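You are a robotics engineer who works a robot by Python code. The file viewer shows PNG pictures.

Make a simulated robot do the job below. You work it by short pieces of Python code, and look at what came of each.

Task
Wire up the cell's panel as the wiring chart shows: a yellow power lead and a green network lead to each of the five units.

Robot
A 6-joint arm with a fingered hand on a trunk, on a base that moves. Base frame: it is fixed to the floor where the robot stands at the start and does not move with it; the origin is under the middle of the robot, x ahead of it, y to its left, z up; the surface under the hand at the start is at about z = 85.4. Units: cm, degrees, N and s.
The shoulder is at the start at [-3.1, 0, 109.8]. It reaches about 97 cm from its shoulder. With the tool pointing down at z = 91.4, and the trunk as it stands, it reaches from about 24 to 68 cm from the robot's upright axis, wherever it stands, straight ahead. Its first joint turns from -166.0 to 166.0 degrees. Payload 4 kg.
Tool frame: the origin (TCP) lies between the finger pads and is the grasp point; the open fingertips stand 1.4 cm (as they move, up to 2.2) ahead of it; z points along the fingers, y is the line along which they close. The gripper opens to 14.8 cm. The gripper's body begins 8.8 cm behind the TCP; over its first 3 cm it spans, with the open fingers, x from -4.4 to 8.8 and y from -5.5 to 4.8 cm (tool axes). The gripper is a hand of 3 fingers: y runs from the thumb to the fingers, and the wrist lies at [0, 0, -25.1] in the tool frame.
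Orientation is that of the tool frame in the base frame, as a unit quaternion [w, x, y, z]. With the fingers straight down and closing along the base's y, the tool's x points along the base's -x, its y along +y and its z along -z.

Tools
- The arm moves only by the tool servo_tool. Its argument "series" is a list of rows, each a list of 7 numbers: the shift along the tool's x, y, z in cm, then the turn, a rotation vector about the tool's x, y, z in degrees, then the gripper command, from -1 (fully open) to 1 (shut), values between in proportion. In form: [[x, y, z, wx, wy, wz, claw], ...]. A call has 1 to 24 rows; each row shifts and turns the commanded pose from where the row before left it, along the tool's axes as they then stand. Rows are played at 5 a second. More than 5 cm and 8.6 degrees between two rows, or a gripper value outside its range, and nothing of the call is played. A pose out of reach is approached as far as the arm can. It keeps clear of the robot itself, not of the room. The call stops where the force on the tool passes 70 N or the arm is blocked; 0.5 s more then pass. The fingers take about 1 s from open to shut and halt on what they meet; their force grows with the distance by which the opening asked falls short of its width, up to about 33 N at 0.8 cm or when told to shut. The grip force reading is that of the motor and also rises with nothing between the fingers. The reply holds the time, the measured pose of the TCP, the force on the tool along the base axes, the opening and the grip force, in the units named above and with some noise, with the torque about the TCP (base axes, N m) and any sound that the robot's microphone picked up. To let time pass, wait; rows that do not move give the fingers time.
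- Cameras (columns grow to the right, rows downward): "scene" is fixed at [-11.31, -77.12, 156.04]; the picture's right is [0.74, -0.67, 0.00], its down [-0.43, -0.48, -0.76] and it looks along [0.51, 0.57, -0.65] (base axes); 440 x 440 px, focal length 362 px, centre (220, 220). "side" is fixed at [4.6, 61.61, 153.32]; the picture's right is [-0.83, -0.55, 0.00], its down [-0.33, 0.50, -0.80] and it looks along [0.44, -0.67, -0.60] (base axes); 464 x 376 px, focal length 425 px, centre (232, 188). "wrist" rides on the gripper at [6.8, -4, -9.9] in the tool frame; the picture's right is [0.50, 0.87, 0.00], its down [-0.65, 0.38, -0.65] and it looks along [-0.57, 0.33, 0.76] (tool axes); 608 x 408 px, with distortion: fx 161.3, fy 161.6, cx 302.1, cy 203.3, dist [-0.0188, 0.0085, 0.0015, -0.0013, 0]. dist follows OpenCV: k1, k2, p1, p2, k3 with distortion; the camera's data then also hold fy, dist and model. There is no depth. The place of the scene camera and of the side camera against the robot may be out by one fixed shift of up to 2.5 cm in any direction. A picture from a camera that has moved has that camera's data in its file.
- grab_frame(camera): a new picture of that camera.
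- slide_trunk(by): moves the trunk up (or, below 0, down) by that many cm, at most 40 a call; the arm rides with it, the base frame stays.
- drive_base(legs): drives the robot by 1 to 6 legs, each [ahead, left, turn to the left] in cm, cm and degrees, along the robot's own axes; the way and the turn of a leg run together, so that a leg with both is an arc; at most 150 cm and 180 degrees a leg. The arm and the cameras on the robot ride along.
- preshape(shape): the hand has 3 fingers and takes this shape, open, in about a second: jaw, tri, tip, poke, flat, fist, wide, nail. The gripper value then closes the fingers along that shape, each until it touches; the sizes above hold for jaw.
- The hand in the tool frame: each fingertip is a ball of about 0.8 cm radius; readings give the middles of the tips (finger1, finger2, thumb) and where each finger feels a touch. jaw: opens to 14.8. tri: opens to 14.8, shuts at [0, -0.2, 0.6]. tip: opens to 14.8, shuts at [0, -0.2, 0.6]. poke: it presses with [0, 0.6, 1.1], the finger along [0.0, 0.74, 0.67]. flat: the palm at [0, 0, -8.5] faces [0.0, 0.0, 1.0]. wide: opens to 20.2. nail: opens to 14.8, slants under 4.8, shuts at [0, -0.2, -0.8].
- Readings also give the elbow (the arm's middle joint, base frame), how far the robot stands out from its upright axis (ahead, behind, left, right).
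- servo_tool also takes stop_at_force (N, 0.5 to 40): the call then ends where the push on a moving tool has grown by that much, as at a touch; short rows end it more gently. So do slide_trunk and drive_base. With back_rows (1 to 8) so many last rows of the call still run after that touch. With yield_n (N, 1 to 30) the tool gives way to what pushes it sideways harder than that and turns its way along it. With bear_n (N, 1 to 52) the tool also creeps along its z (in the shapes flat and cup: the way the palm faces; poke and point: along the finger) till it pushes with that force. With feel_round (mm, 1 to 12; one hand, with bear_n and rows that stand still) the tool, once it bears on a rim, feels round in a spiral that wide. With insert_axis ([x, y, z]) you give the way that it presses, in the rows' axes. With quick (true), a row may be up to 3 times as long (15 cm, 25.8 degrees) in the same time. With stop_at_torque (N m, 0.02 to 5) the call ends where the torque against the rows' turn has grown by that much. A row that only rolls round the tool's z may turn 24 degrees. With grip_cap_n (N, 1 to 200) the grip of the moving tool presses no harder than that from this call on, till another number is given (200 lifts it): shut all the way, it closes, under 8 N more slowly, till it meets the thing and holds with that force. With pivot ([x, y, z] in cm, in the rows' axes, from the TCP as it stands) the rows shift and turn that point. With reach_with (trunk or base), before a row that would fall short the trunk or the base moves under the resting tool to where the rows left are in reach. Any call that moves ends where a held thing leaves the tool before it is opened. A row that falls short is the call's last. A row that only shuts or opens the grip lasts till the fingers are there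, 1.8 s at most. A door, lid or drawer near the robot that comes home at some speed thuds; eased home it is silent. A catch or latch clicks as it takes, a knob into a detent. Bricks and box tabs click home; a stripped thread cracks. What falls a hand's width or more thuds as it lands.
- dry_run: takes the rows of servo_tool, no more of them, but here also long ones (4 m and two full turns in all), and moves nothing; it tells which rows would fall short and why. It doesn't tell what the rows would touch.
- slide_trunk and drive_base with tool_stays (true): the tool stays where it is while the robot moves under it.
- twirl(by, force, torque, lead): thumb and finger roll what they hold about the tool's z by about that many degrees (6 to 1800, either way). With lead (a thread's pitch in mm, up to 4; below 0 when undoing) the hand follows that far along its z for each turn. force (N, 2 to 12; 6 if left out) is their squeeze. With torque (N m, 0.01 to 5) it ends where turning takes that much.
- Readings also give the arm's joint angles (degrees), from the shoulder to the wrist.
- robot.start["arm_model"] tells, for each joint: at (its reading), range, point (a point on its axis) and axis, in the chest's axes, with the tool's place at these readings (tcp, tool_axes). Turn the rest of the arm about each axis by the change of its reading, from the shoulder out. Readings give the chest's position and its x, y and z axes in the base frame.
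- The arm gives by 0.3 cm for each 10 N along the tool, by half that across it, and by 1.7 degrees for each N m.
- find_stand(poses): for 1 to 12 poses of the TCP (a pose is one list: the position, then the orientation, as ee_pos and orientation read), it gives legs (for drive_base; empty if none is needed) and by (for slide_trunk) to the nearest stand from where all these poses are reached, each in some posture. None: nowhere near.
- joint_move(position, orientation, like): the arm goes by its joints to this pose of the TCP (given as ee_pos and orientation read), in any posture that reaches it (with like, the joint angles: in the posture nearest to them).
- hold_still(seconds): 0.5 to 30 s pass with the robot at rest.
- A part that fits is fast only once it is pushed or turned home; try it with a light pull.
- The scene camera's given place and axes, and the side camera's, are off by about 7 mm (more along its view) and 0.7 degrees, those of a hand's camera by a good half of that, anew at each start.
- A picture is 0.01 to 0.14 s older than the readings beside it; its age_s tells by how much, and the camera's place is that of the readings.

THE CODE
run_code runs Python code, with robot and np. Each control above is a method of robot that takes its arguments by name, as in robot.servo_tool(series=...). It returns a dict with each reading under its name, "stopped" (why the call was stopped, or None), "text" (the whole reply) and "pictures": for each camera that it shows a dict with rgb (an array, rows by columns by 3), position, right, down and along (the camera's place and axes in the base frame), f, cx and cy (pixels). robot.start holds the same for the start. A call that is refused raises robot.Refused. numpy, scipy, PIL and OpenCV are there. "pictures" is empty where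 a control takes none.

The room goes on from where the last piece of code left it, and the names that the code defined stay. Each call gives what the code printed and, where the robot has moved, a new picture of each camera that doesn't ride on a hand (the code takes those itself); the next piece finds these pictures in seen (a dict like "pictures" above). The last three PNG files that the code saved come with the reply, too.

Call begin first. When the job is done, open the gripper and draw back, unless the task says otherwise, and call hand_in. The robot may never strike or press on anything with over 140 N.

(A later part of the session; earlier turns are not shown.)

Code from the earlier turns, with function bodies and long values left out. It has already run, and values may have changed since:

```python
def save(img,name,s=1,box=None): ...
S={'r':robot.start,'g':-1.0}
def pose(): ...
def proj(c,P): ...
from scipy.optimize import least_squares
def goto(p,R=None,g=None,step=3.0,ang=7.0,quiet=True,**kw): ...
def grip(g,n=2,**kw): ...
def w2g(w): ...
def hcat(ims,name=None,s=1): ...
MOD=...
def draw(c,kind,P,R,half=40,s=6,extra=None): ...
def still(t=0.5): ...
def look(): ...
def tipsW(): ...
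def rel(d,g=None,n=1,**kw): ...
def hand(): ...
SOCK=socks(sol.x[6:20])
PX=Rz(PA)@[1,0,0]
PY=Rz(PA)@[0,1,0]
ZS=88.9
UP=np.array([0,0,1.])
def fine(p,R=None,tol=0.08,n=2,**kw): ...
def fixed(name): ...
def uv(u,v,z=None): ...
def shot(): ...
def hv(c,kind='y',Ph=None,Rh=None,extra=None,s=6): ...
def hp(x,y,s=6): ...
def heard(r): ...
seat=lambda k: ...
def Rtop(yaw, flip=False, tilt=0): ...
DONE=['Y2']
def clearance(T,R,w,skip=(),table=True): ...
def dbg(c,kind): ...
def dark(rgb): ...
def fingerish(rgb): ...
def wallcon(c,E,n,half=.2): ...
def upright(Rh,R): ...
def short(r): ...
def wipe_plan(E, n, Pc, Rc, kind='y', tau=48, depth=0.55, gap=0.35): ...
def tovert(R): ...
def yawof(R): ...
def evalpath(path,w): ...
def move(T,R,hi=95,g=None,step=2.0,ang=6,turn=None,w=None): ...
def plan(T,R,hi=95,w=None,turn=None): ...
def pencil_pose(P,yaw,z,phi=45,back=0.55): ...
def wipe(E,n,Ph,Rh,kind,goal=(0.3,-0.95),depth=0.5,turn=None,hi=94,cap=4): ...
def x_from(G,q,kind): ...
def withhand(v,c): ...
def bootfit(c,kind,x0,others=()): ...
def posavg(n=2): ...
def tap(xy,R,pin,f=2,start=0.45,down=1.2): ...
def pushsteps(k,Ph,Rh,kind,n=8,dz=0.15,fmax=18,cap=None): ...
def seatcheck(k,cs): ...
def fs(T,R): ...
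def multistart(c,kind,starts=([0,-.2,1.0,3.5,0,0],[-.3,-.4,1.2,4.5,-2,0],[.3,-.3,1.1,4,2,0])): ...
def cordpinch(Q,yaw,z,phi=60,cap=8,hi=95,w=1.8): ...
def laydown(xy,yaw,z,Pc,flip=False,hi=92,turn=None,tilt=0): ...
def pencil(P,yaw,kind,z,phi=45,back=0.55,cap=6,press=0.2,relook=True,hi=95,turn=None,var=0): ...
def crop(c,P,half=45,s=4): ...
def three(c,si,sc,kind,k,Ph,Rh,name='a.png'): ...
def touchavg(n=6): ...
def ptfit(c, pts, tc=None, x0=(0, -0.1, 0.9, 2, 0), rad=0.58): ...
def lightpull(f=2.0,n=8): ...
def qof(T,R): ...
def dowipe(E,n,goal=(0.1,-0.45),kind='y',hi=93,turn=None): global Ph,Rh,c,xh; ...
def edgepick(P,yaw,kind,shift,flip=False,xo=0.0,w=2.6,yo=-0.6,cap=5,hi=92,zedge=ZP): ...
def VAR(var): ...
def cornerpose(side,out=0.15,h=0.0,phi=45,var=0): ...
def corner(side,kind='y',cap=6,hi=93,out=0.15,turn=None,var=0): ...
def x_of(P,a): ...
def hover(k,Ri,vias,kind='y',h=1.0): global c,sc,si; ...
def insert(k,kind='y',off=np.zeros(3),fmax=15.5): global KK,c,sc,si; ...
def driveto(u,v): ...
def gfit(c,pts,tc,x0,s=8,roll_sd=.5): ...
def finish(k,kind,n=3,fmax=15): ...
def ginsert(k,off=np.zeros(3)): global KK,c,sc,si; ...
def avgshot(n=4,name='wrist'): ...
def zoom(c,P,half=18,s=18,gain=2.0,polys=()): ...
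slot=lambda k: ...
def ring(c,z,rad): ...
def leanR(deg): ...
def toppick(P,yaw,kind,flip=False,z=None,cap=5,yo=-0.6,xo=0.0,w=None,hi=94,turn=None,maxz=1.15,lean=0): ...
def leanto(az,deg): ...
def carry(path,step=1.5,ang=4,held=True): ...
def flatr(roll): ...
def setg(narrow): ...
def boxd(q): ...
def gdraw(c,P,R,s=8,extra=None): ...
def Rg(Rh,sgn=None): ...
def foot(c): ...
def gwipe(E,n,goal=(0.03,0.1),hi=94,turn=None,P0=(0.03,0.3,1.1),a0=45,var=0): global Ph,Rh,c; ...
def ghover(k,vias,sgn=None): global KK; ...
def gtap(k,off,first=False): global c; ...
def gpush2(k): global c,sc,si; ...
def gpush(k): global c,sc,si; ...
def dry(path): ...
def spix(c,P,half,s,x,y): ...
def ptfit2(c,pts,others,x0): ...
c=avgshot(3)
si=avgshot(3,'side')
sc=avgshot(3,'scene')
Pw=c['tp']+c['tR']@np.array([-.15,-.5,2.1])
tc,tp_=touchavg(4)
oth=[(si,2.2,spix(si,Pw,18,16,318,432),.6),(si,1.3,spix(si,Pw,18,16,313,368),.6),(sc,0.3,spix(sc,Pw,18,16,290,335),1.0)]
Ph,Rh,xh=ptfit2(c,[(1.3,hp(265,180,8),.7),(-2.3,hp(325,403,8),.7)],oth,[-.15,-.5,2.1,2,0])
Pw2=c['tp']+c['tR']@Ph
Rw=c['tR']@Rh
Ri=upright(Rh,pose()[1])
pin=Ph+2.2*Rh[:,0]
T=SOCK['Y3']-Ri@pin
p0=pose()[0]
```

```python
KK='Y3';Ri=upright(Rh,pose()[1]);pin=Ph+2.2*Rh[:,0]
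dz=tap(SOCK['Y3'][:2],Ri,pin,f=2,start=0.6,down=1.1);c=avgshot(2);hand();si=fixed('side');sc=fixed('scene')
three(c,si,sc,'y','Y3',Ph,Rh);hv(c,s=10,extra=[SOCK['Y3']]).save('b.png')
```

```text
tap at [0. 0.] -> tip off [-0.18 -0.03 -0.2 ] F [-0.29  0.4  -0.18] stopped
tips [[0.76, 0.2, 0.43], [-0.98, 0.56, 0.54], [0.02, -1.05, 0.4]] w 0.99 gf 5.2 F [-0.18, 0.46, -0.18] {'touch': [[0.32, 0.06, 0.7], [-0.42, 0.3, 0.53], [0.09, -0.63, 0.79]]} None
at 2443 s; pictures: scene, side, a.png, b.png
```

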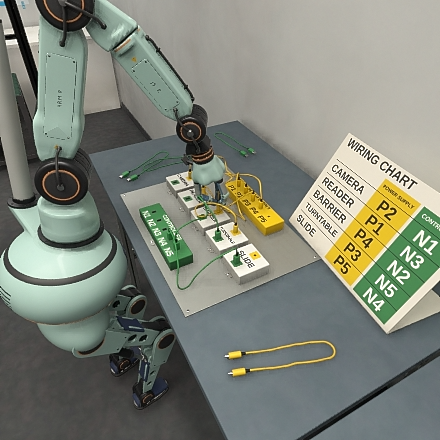

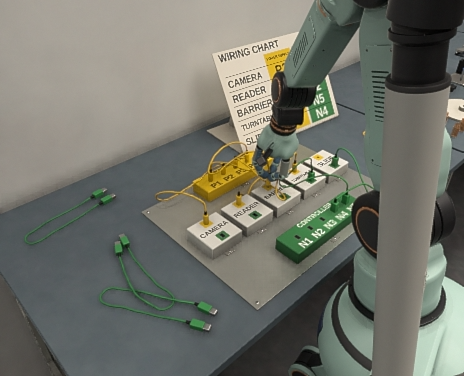

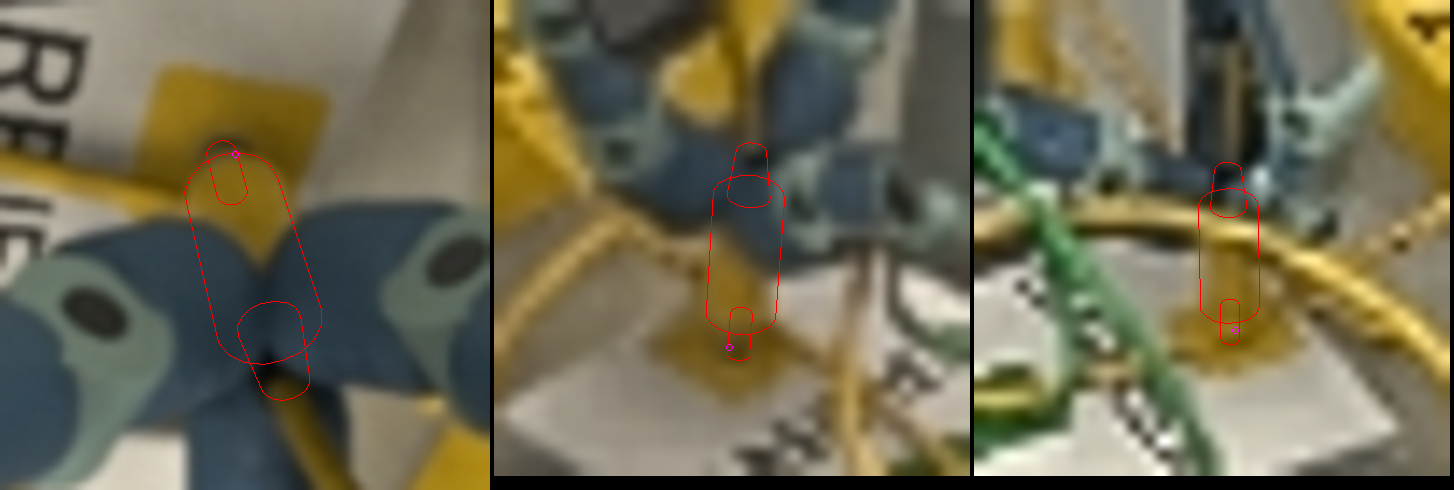

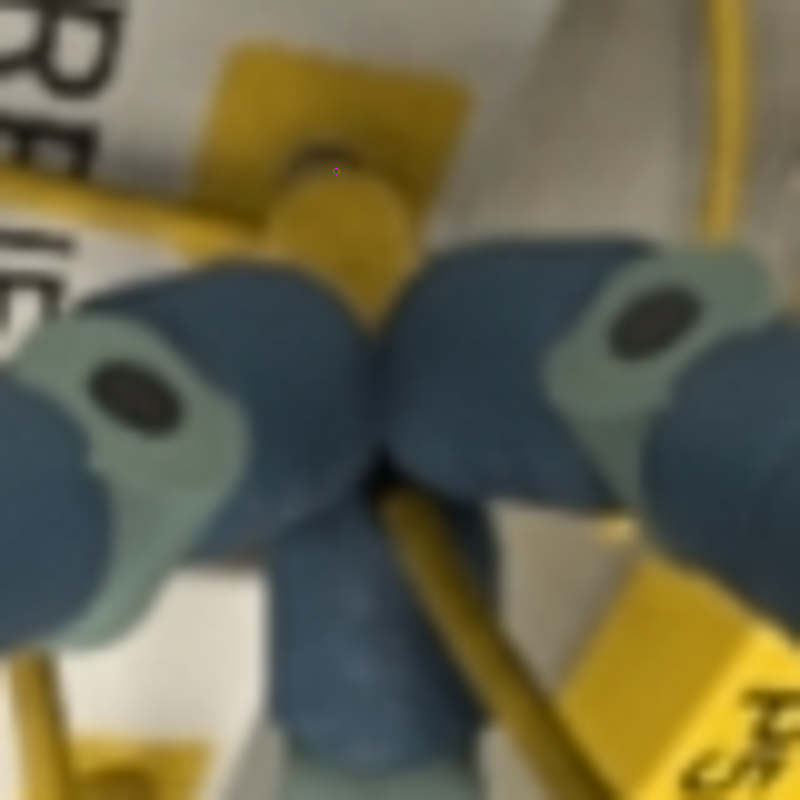

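```python
h=pushsteps('Y3',Ph,Rh,'y',n=9,dz=.2,fmax=15.5,cap=10);print(h)
if h and 'snap' in h[0]:
    c,si,sc=finish('Y3','y')
else:
    c=shot();si=fixed('side');sc=fixed('scene');hand();three(c,si,sc,'y','Y3',Ph,Rh)
save(c['rgb'],'c.png',2)
```

```text
tip [-0.19 -0.05 -0.24] F [0.7  1.49 2.78] gf 10.0 tips [ 0.79  0.15  0.41 -0.88  0.37  0.44  0.   -0.74  0.27] []
tip [-0.13 -0.12 -0.45] F [-0.86  1.27  4.81] gf 10.0 tips [ 0.79  0.15  0.41 -0.88  0.37  0.44  0.   -0.74  0.27] []
tip [-0.19 -0.13 -0.47] F [0.23 1.8  8.24] gf 9.5 tips [ 0.79  0.15  0.41 -0.88  0.37  0.44  0.   -0.74  0.27] []
tip [-0.31 -0.15 -0.51] F [0.5  1.2  9.73] gf 5.2 tips [ 0.67  0.23  0.43 -0.88  0.37  0.44  0.   -0.74  0.27] []
tip [-0.11 -0.03 -0.57] F [-0.49  2.17 12.82] gf 4.7 tips [ 0.79  0.36  0.58 -0.95  0.48  0.51  0.   -0.74  0.27] []
tip [-0.16 -0.03 -0.79] F [-0.61  2.75 16.62] gf 5.1 tips [ 0.79  0.36  0.58 -0.95  0.48  0.51  0.   -0.74  0.27] []
[]
tips [[0.79, 0.36, 0.58], [-0.95, 0.48, 0.51], [0.0, -0.74, 0.27]] w 0.89 gf 5.1 F [0.09, 2.81, 16.62] {'touch': [[0.36, 0.2, 0.75], [-0.53, 0.36, 0.62], [0.04, -0.48, 0.79]]} None
at 2449 s; pictures: scene, side, a.png, c.png
```

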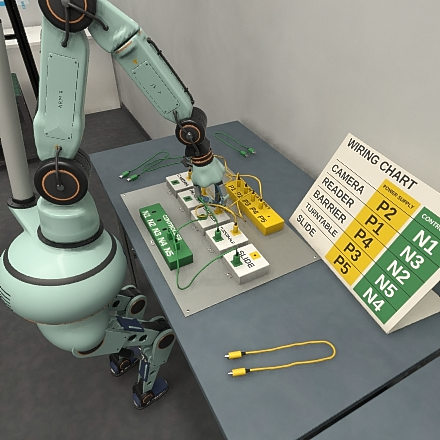

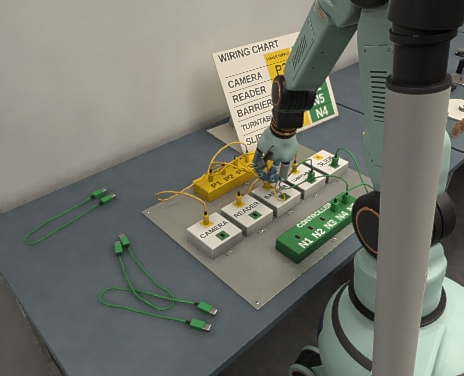

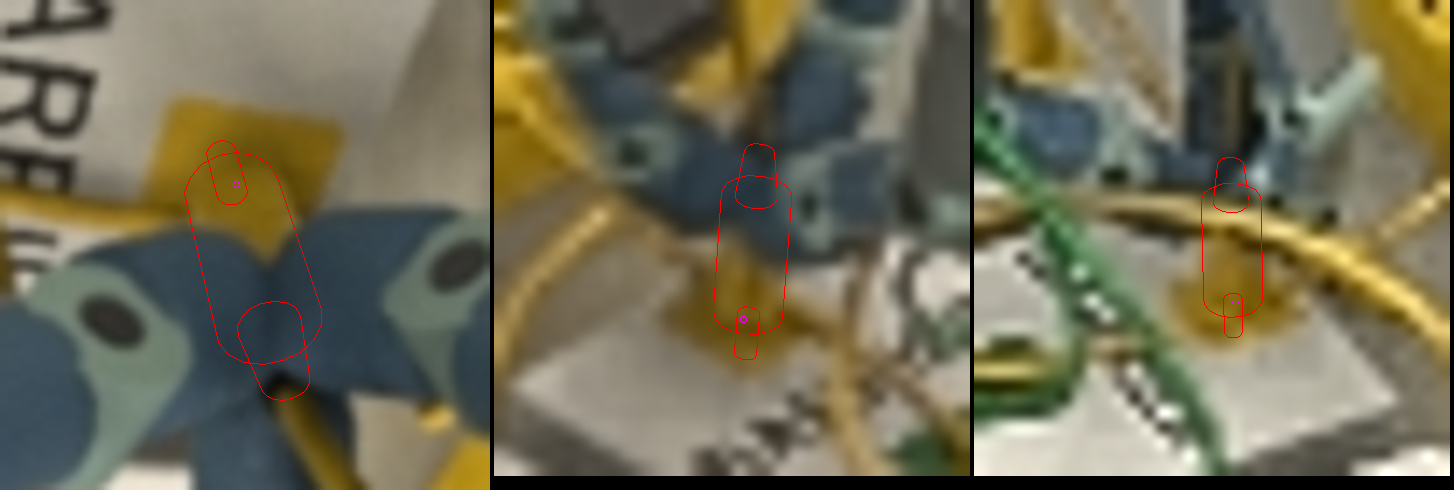

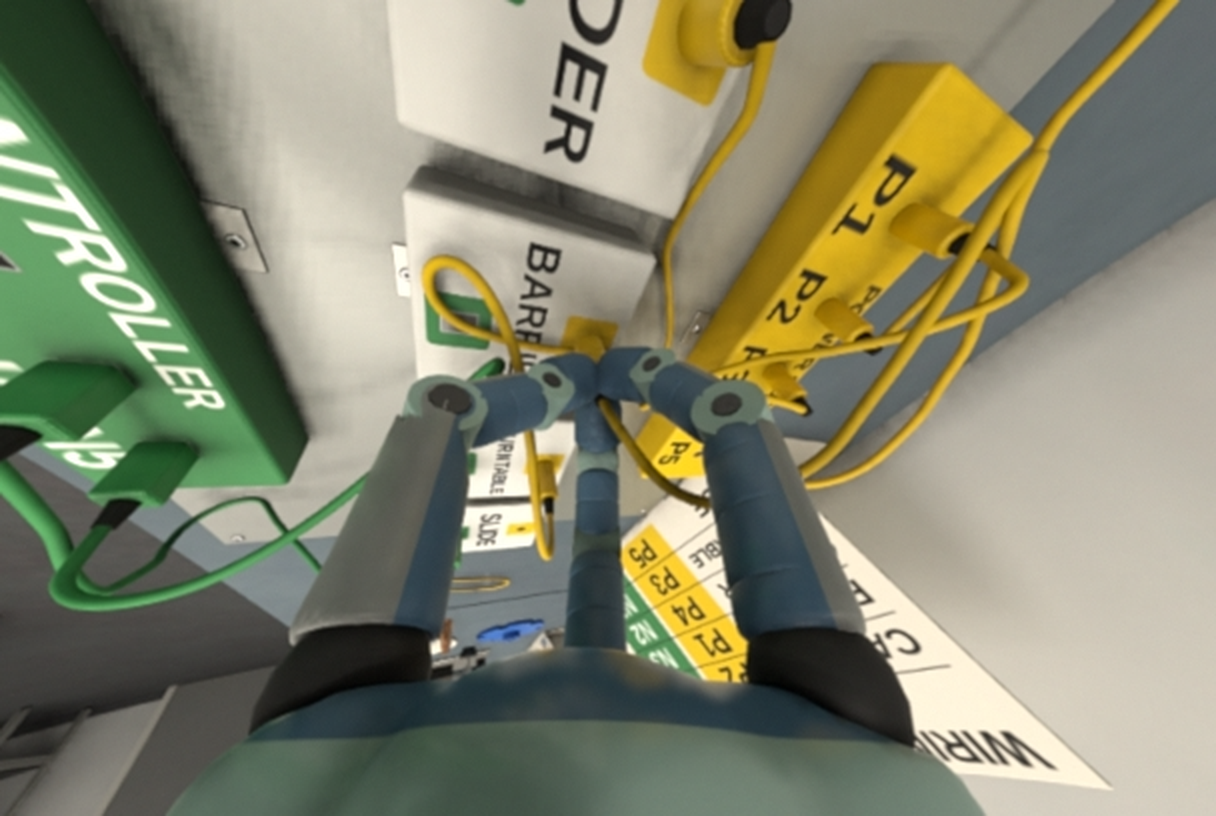

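```python
def relax(k,kind='y',n=6,gain=.04,mx=.12,tol=.6):
    for i in range(n):
        F=np.array(S['r']['mean force']);f=F[:2]
        if np.linalg.norm(f)<tol: break
        d=f*gain;d*=min(1,mx/np.linalg.norm(d))
        r=rel([d[0],d[1],0],None,1);h=heard(r);r2=still();h+=heard(r2);F=np.array(r2['mean force']);p,R=pose();d=p+R@(Ph+MOD[kind]['L']*Rh[:,0])-SOCK[k]
        print('tip',np.array([d@PX,d@PY,d[2]]),'F',np.array([F@PX,F@PY,F[2]]),'gf',r2['gripper_force'],'tips',np.array(r2['fingertips']).ravel(),h)
        if h: return h
still();h=relax('Y3');print(h)
c=avgshot(2);si=avgshot(2,'side');sc=avgshot(2,'scene');hand()
P_,R_=seat('Y3')
hcat([zoom(c,P_,25,10,1.6),zoom(si,P_,14,18,1.6),zoom(sc,P_,14,18,1.6)],'a.png');hcat(seatcheck('Y3',[c,si,sc]),'b.png')
```

```text
tip [-0.16 -0.03 -0.79] F [-1.19  2.66 16.44] gf 4.6 tips [ 0.79  0.36  0.58 -0.95  0.48  0.51  0.   -0.74  0.27] []
tip [-0.33  0.19 -0.74] F [-1.09  2.17 16.91] gf 5.3 tips [ 0.79  0.36  0.58 -0.93  0.57  0.52  0.   -0.74  0.27] []
tip [-0.3   0.15 -0.96] F [-1.02  2.05 16.92] gf 5.1 tips [ 0.79  0.36  0.58 -0.93  0.57  0.52  0.   -0.74  0.27] []
tip [-0.24  0.27 -0.8 ] F [-0.21  1.   16.86] gf 4.9 tips [ 0.79  0.36  0.58 -0.93  0.57  0.52  0.   -0.74  0.27] []
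tip [-0.27  0.29 -0.79] F [ 0.    0.52 15.04] gf 5.2 tips [ 0.79  0.36  0.58 -0.93  0.57  0.52  0.   -0.74  0.27] []
None
tips [[0.79, 0.36, 0.58], [-0.93, 0.57, 0.52], [0.0, -0.74, 0.27]] w 0.88 gf 5.2 F [0.13, 0.5, 15.04] {'touch': [[0.38, 0.21, 0.67], [-0.47, 0.32, 0.7], [-0.04, -0.52, 0.68]]} None
at 2454 s; pictures: scene, side, a.png, b.png
```

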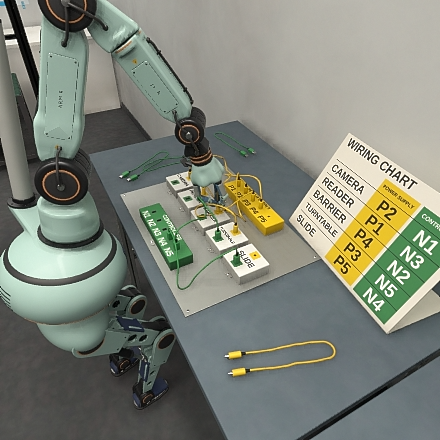

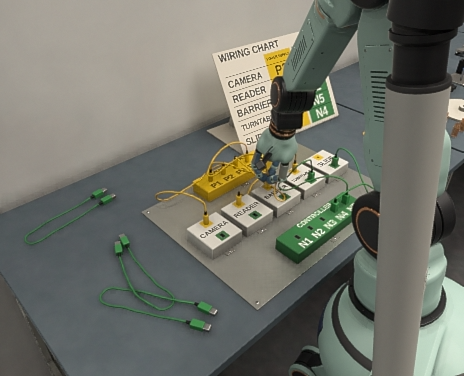

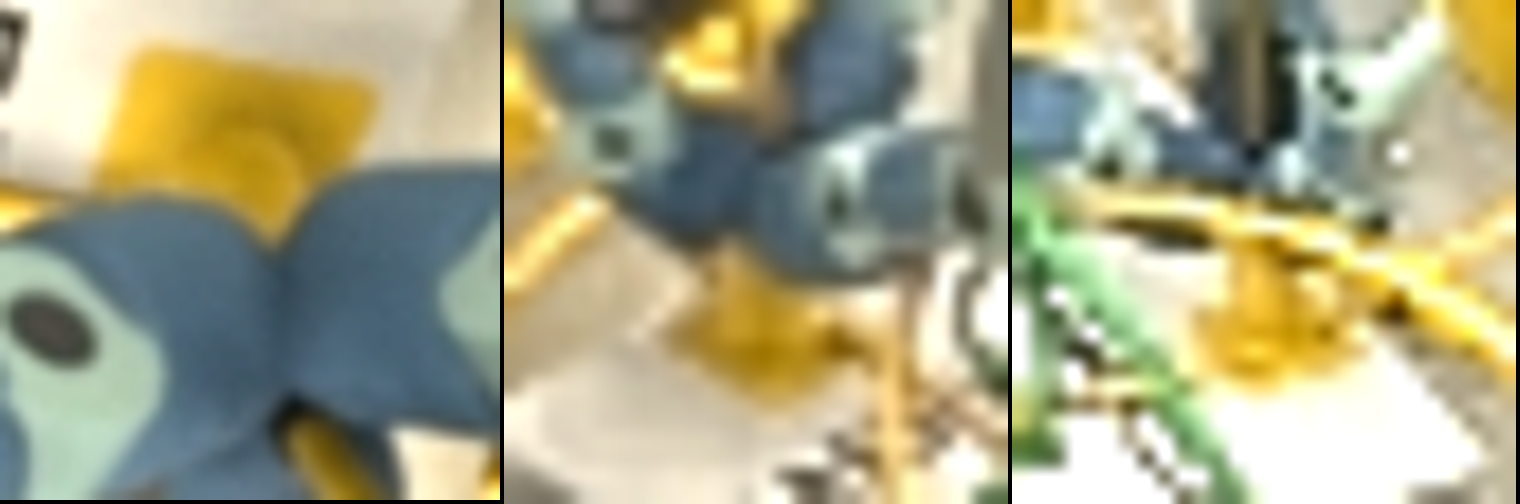

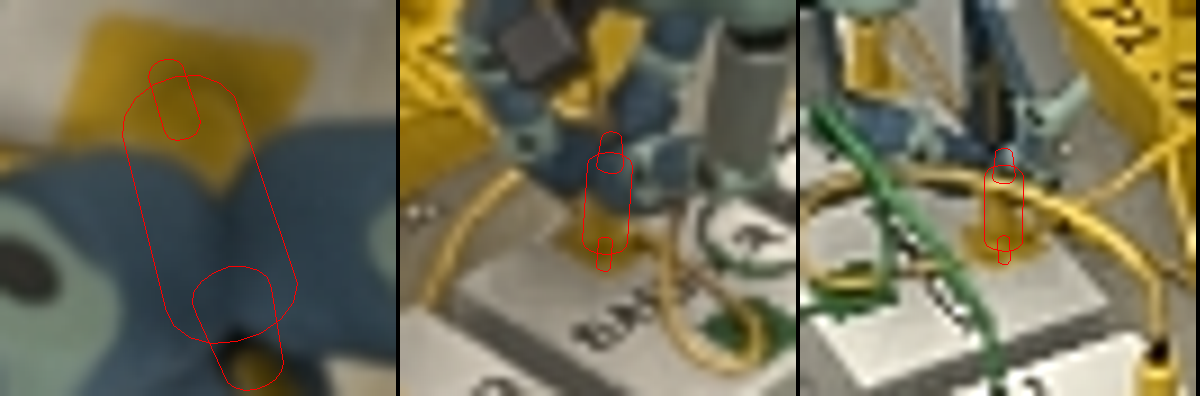

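```python
for i in range(9):
    r=rel(UP*.2,None,1);h=heard(r);r2=still();F=np.array(r2['mean force']);p,R=pose();d=p+R@(Ph+2.2*Rh[:,0])-SOCK['Y3']
    print('tip',np.array([d@PX,d@PY,d[2]]),'F',np.array([F@PX,F@PY,F[2]]),'gf',r2['gripper_force'],'tips',np.array(r2['fingertips']).ravel(),h)
    if F[2]<-3: break
c=avgshot(2);si=avgshot(2,'side');sc=avgshot(2,'scene');hand()
hcat([zoom(c,P_,25,10,1.4),zoom(si,P_,18,14,1.2),zoom(sc,P_,18,14,1.2)],'a.png')
```

```text
tip [-0.28  0.3  -0.75] F [ 0.14 -0.3  10.26] gf 5.2 tips [ 0.79  0.36  0.58 -0.93  0.57  0.52  0.   -0.74  0.27] []
tip [-0.36  0.33 -0.79] F [ 0.9  -0.01  5.85] gf 4.7 tips [ 0.79  0.36  0.58 -0.93  0.57  0.52  0.01 -0.81  0.38] []
tip [-0.21  0.29 -0.74] F [ 0.   -0.08  1.7 ] gf 10.0 tips [ 0.77  0.19  0.48 -0.91  0.43  0.48 -0.01 -0.82  0.3 ] []
tip [-0.33  0.28 -0.64] F [ 0.65 -0.6  -2.66] gf 10.5 tips [ 0.77  0.19  0.48 -0.91  0.43  0.48  0.   -0.74  0.33] []
tip [-0.21  0.32 -0.5 ] F [ 1.02 -1.14 -6.94] gf 10.0 tips [ 0.79  0.08  0.47 -0.91  0.43  0.48  0.   -0.74  0.33] []
tips [[0.79, 0.08, 0.47], [-0.91, 0.43, 0.48], [0.0, -0.74, 0.33]] w 0.64 gf 10.0 F [0.71, -1.36, -6.94] {'touch': [[0.24, 0.12, 0.63], [-0.34, 0.13, 0.54], [-0.17, -0.25, 0.56]]} None
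at 2459 s; pictures: scene, side, a.png
```

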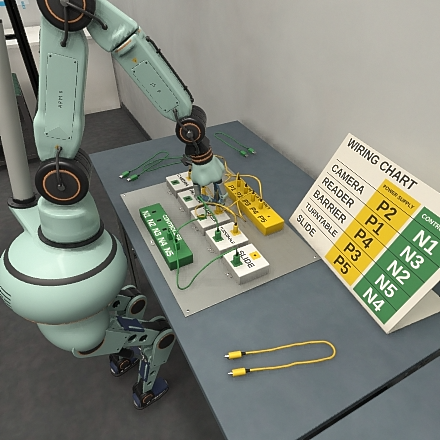

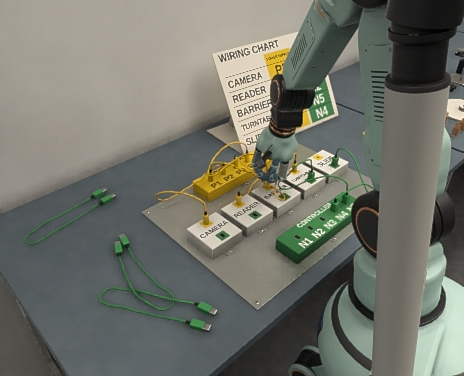

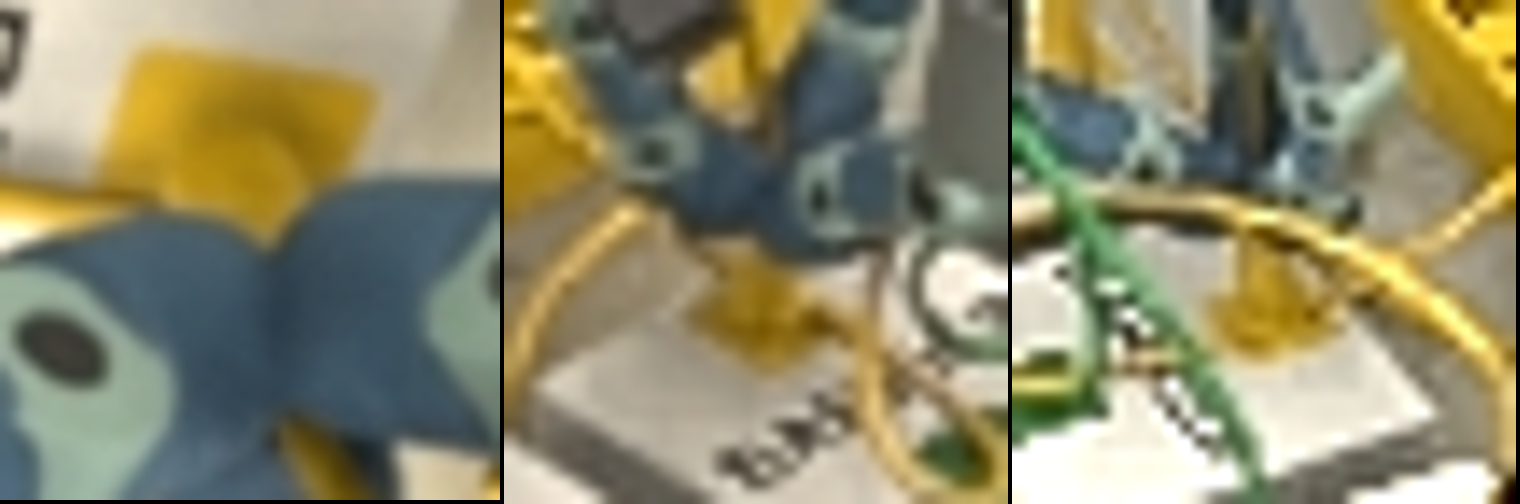

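```python
rel(-UP*.3);still();print(S['r']['mean force'])
grip(w2g(1.8),2);rel(UP*.7,None,2);R=pose()[1];rel(-R[:,2]*.6+UP*.6,w2g(3),2);rel(UP*1.5,None,2);still()
c=avgshot(3);si=avgshot(2,'side');sc=avgshot(2,'scene');hand()
hcat([zoom(c,P_,30,9,1.3),zoom(si,P_,18,14,1.2),zoom(sc,P_,18,14,1.1)],'a.png');hcat(seatcheck('Y3',[c,si,sc]),'b.png');save(c['rgb'],'c.png',2)
```

```text
[1.35, -1.44, 1.33]
tips [[2.01, 1.22, 0.59], [-2.01, 1.18, 0.63], [-0.05, -2.28, 0.43]] w 3.14 gf 0.1 F [0.15, -0.36, 0.09] {} None
at 2464 s; pictures: scene, side, a.png, b.png, c.png
```

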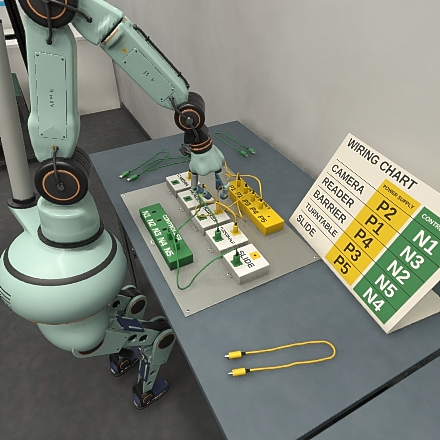

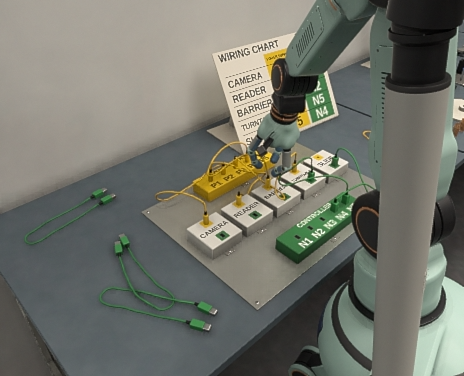

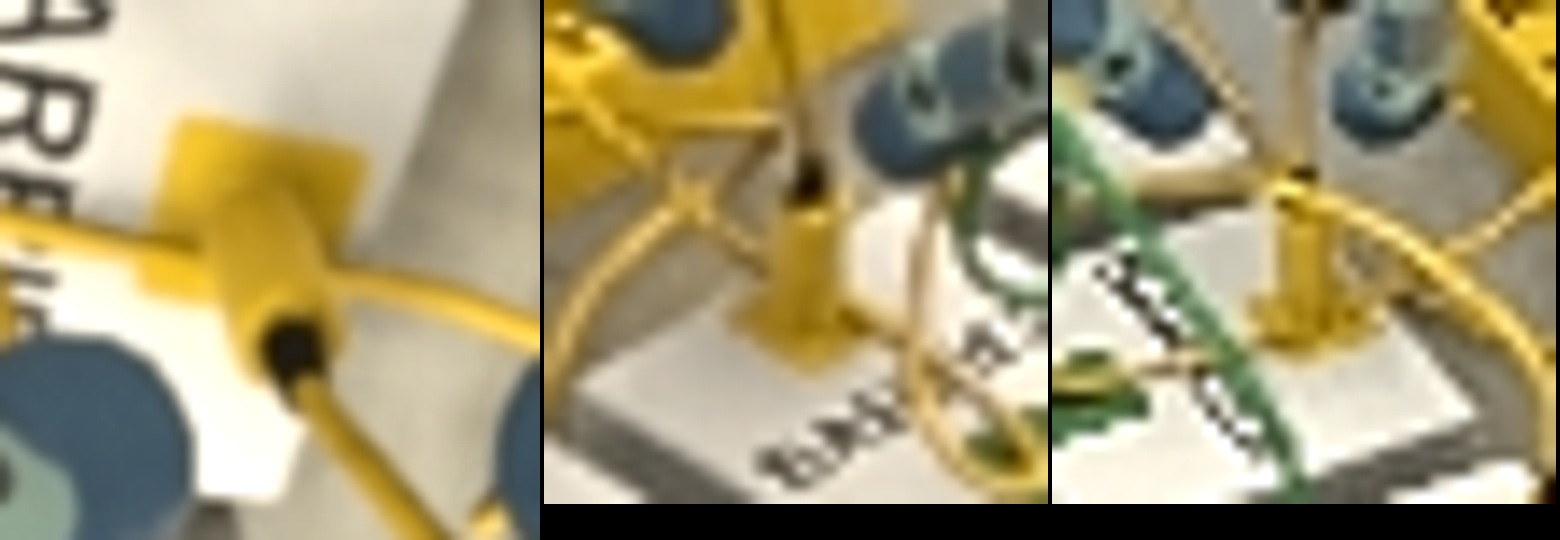

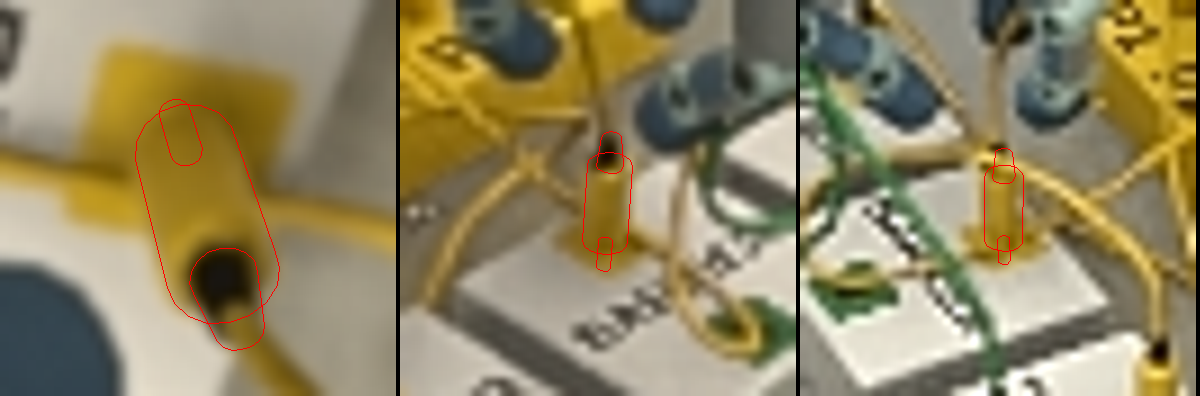

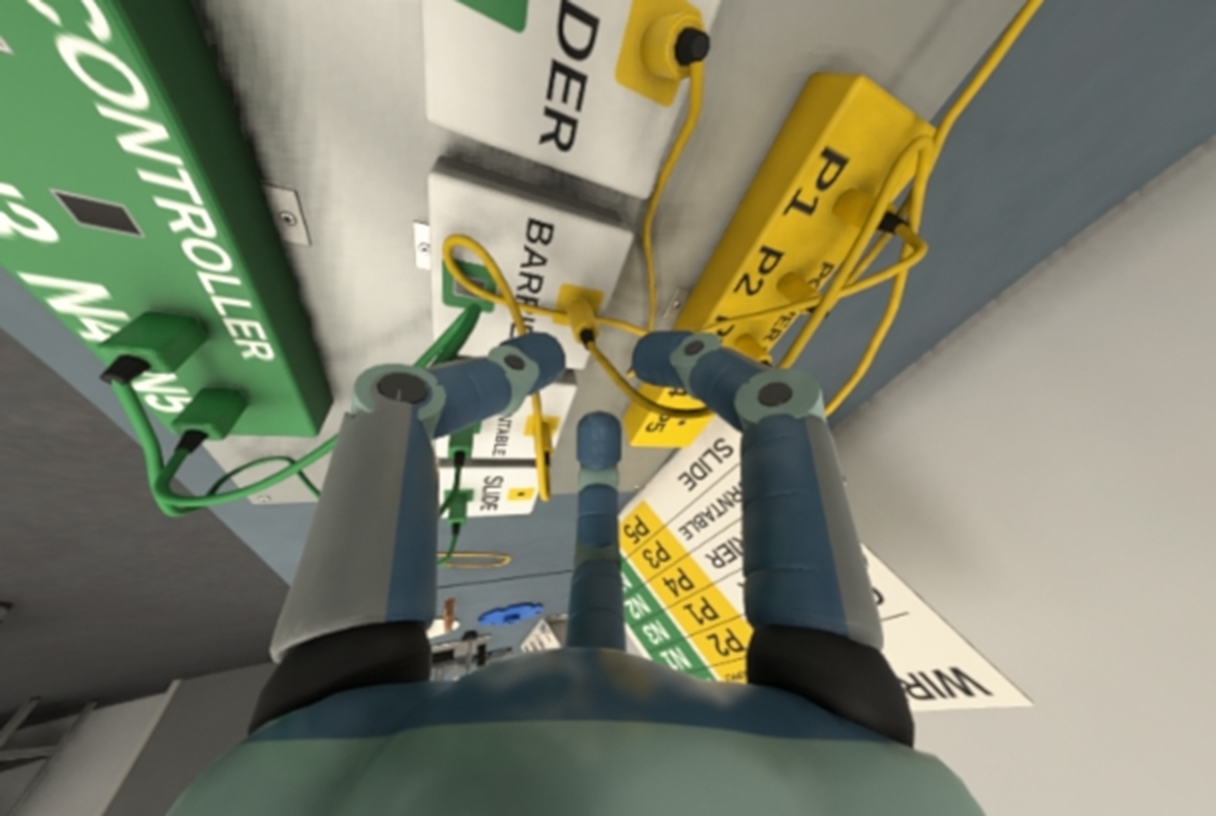

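```python
r=rel(UP*5,None,5,stop_at_force=3);c1=look();r=rel(UP*5,None,4,stop_at_force=3);c2=look();hand()
si=avgshot(3,'side');sc=avgshot(3,'scene')
hcat([zoom(si,P_,60,7,1.1),zoom(sc,P_,60,7,1.0)],'a.png');save(c1['rgb'],'b.png',2);save(c2['rgb'],'c.png',2);print(pose())
```

```text
tips [[2.01, 1.22, 0.59], [-2.01, 1.18, 0.63], [-0.05, -2.28, 0.43]] w 3.14 gf 0.0 F [-0.03, 0.12, 0.24] {} None
(array([ 43.86, -15.46, 105.31]), array([[ 0.44,  0.87,  0.22],
       [ 0.9 , -0.43, -0.12],
       [-0.  ,  0.25, -0.97]]))
at 2470 s; pictures: scene, side, a.png, b.png, c.png
```

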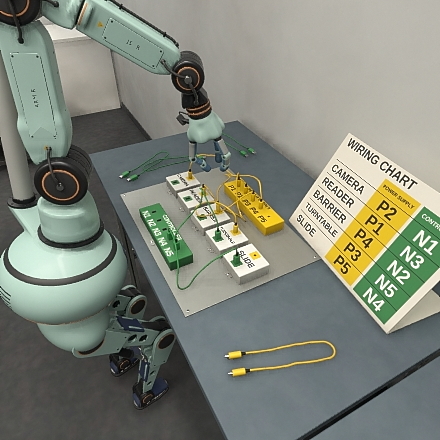

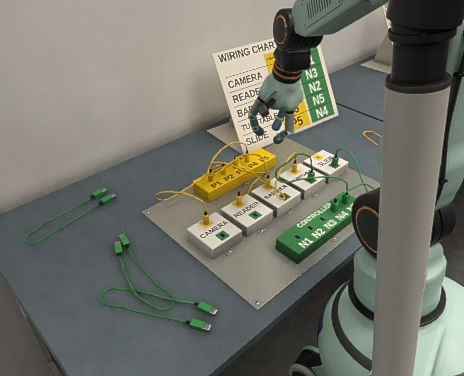

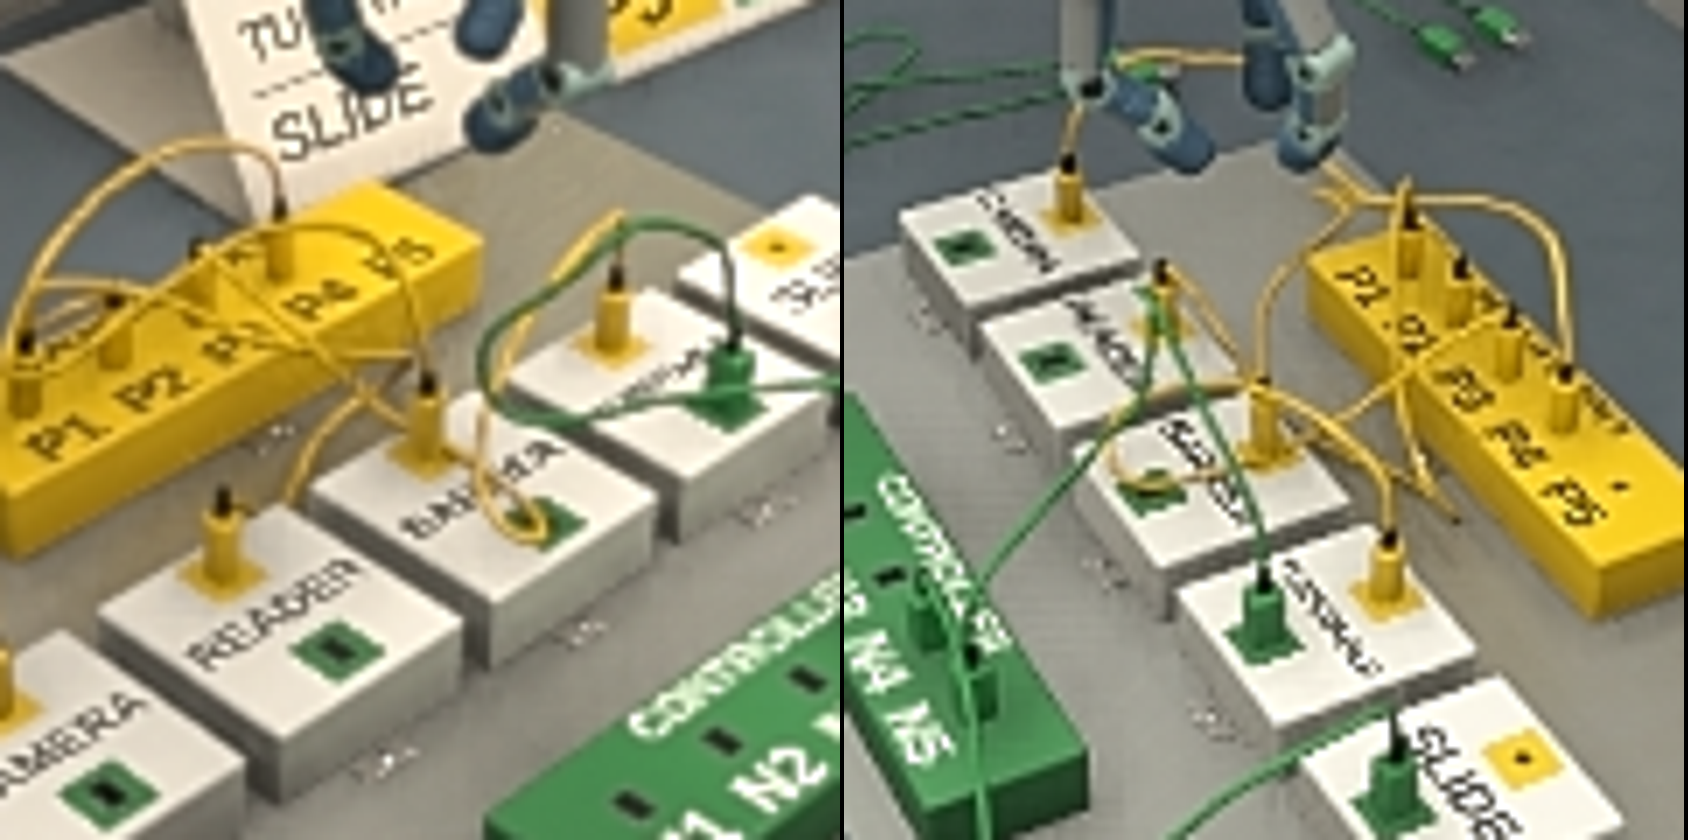

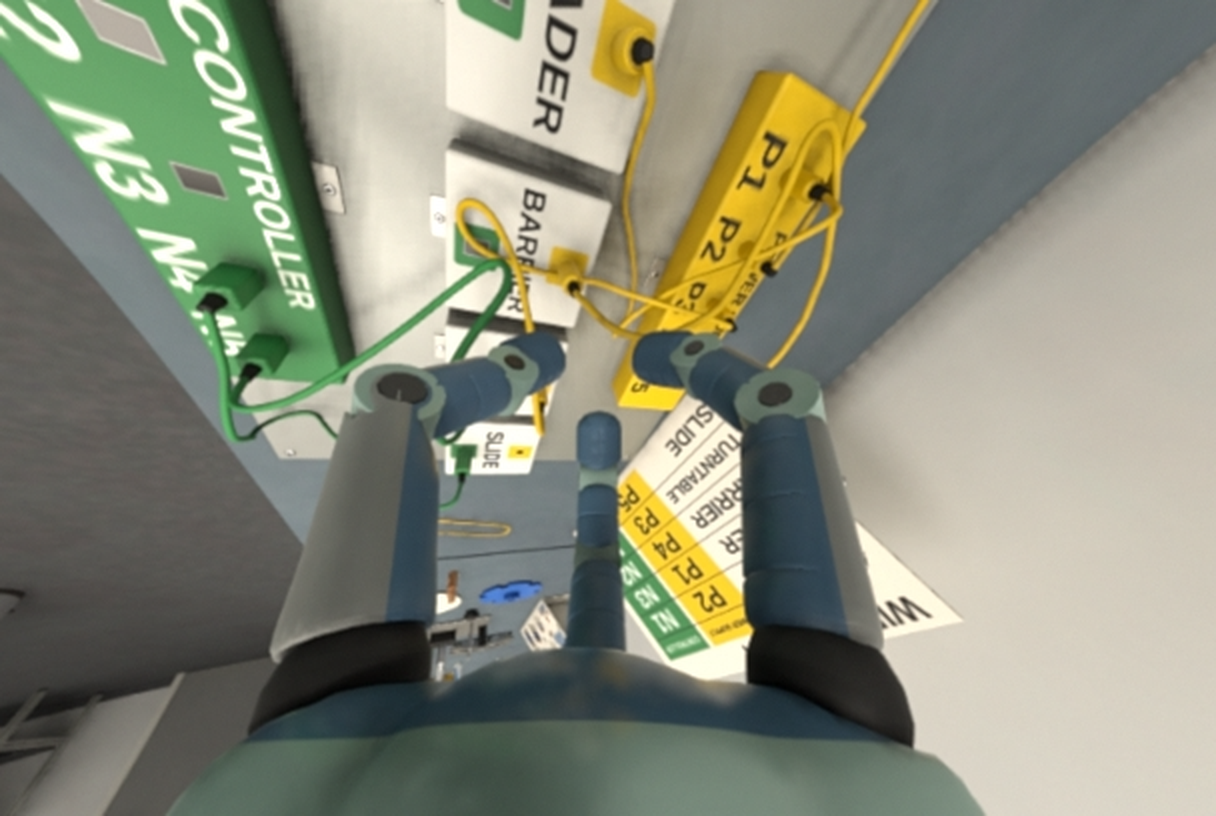

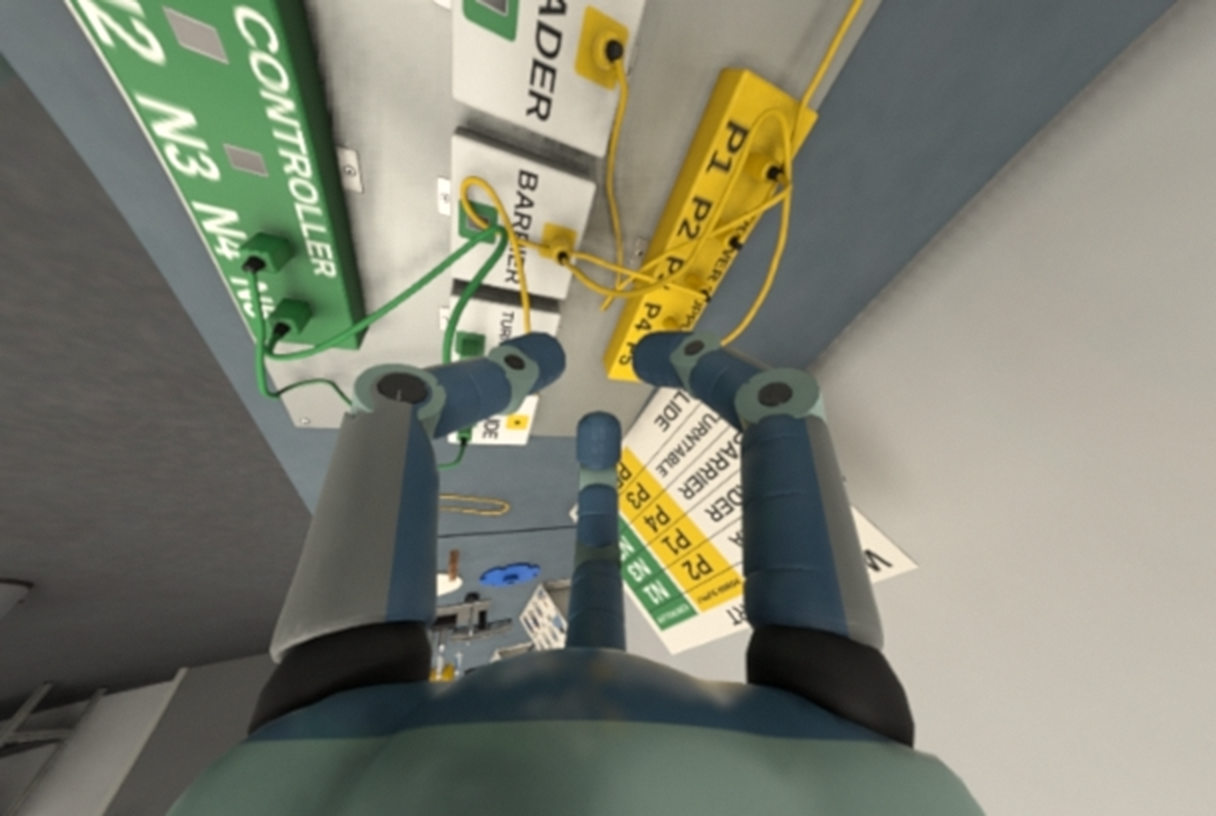

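```python
from scipy.interpolate import CubicSpline
def curvefit3(views,X0,fixends=(True,True),w=3.0):
    X0=np.array(X0,float);n=len(X0);t=np.linspace(0,n-1,n*14)
    def f(x):
        X=x.reshape(-1,3);C=CubicSpline(np.arange(n),X)(t);o=[]
        for cam,pts in views:
            U=proj(cam,C);A=U[:-1];B=U[1:]-A
            for p in pts:
                s=np.clip(((p-A)*B).sum(1)/np.maximum((B*B).sum(1),1e-9),0,1);o.append(np.linalg.norm(A+B*s[:,None]-p,axis=1).min())
        o=list(o)+list(((X-X0)*.25).ravel())+list(np.diff(X,2,axis=0).ravel()*.08)
        if fixends[0]: o+=list((X[0]-X0[0])*w)
        if fixends[1]: o+=list((X[-1]-X0[-1])*w)
        return np.array(o)
    s=least_squares(f,X0.ravel());X=s.x.reshape(-1,3);print('cost',s.cost);return X,CubicSpline(np.arange(n),X)(t)
def touv(X): X=np.array(X);return np.stack([X@PX,X@PY,X[...,2]],-1)
vs=[spix(si,P_,60,7,*p) for p in [(455,450),(500,490),(535,510),(545,525),(525,540),(495,510),(480,450),(490,400),(520,320),(560,270),(615,218)]]
vc=[spix(sc,P_,60,7,*p) for p in [(420,465),(370,478),(310,488),(278,475),(268,445),(285,415),(330,395),(400,385),(470,405),(525,450),(545,520)]]
v1=[np.array(p)/2-.25 for p in [(545,273),(500,259),(472,240),(460,215),(470,203),(495,222),(515,262),(530,320)]]
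v2=[np.array(p)/2-.25 for p in [(540,247),(500,235),(475,215),(465,190),(475,180),(495,200),(515,245),(526,310)]]
X0=[uv(46.8,-5.3,89.1),uv(44,-5.3,89.1),uv(41.5,-4.3,89.2),uv(40.5,-2.5,90.5),uv(42,-2.5,93),uv(44,-6,95),uv(46,-11,96),uv(46.83,-14.5,94),uv(46.83,-14.91,92.4)]
X,Cy=curvefit3([(si,vs),(sc,vc),(c1,v1),(c2,v2)],X0);print(touv(X))
vs=[spix(si,P_,60,7,*p) for p in [(735,320),(720,250),(660,220),(590,245),(520,305),(483,365),(500,410),(560,418),(680,395),(830,383)]]
vc=[spix(sc,P_,60,7,*p) for p in [(420,560),(400,480),(360,385),(325,310),(310,290),(308,340),(280,410),(210,490),(140,580),(122,620)]]
v1=[np.array(p)/2-.25 for p in [(455,360),(490,310),(508,280),(495,262),(460,288),(400,335),(320,385),(250,408)]]
v2=[np.array(p)/2-.25 for p in [(448,355),(460,305),(495,255),(500,230),(470,245),(400,295),(330,342),(275,355)]]
X0=[uv(41.33,-14.91,92.6),uv(41.5,-14,96),uv(42,-10,99),uv(42,-6,99),uv(40,-4,98),uv(36,-7,96),uv(32,-11,96),uv(30,-13.3,95),uv(29.8,-13.5,92.6)]
Xg,Cg=curvefit3([(si,vs),(sc,vc),(c1,v1),(c2,v2)],X0);print(touv(Xg))
```

```text
cost 3.889079842265591
[[ 46.8   -5.26  89.03]
 [ 42.69  -5.11  88.91]
 [ 40.51  -3.74  89.27]
 [ 40.91  -2.    90.35]
 [ 42.73  -2.94  92.  ]
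 [ 44.35  -6.23  94.48]
 [ 45.6  -11.42  96.22]
 [ 46.62 -14.11  95.12]
 [ 46.81 -14.9   92.4 ]]
cost 18.24785692882236
[[ 41.25 -14.87  92.6 ]
 [ 40.99 -11.31  98.31]
 [ 41.01  -4.61  99.92]
 [ 43.35  -2.41  93.6 ]
 [ 40.82  -3.64  96.02]
 [ 42.14  -3.62  93.83]
 [ 31.59 -12.82  96.72]
 [ 32.2  -10.98  97.34]
 [ 29.69 -13.42  92.68]]
at 2470 s; pictures: none, as the robot has not moved
```

```python
yawT=np.degrees(np.arctan2(PY[1],PY[0]));R=Rtop(yawT);print(yawT,R@[0,-1,0])
A=uv(42.3,0.6,ZS+1.5);B=uv(42.3,-8.6,ZS+1.5)
DONE.append('Y3')
for T in (A,(A+B)/2,B): print(clearance(T,R,0.2,skip=('unit2','unit3','unit4')),qof(T,R))
DONE.remove('Y3')
goto(A+UP*16,R,g=w2g(0.3),grip_cap_n=5);r=goto(A+UP*3,R,step=1.5,stop_at_force=3);fine(A+UP*.6,R,n=1,stop_at_force=3);c=look();hand();print(touv(tipsW()))
si=fixed('side');sc=fixed('scene');hcat([zoom(si,P_,60,7,1.1),zoom(sc,P_,60,7,1.0)],'a.png');save(c['rgb'],'c.png',2)
```

```text
75.7001101294859 [-0.97  0.25  0.  ]
[(1.75, 'Y2', 'f1.1'), (1.97, 'Y3', 'f2.1')] (array([ 23.,   4.,   0., 136.,   7.,  31., -15.]), np.float64(0.0), 11)
[(1.8, 'Y3', 'f2.1'), (3.63, 'panel', 'f1.0tip')] (array([ 31.,   6.,   0., 134.,   9.,  32., -24.]), np.float64(0.0), 13)
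[(1.46, 'Y3', 'f1.1'), (2.43, 'Y4', 'f2.2')] (array([ 38.,   8.,   0., 132.,  11.,  33., -33.]), np.float64(0.0), 15)
goto: err 6.31 cm 18.7 deg pos [43.85, -15.46, 105.3] F [0.9, -0.4, -0.7] w 1.74 gf 0.1 q [32.1, -13.1, 0.0, 128.0, 8.9, 42.6, -10.9] stop: None
tips [[0.84, 0.44, 0.61], [-0.83, 0.51, 0.56], [0.09, -1.04, 0.63]] w 0.26 gf 0.0 F [-0.1, -0.04, -0.52] {} None
[[42.75  1.51 90.42]
 [42.81 -0.16 90.47]
 [41.26  0.77 90.41]]
at 2479 s; pictures: scene, side, a.png, c.png
```

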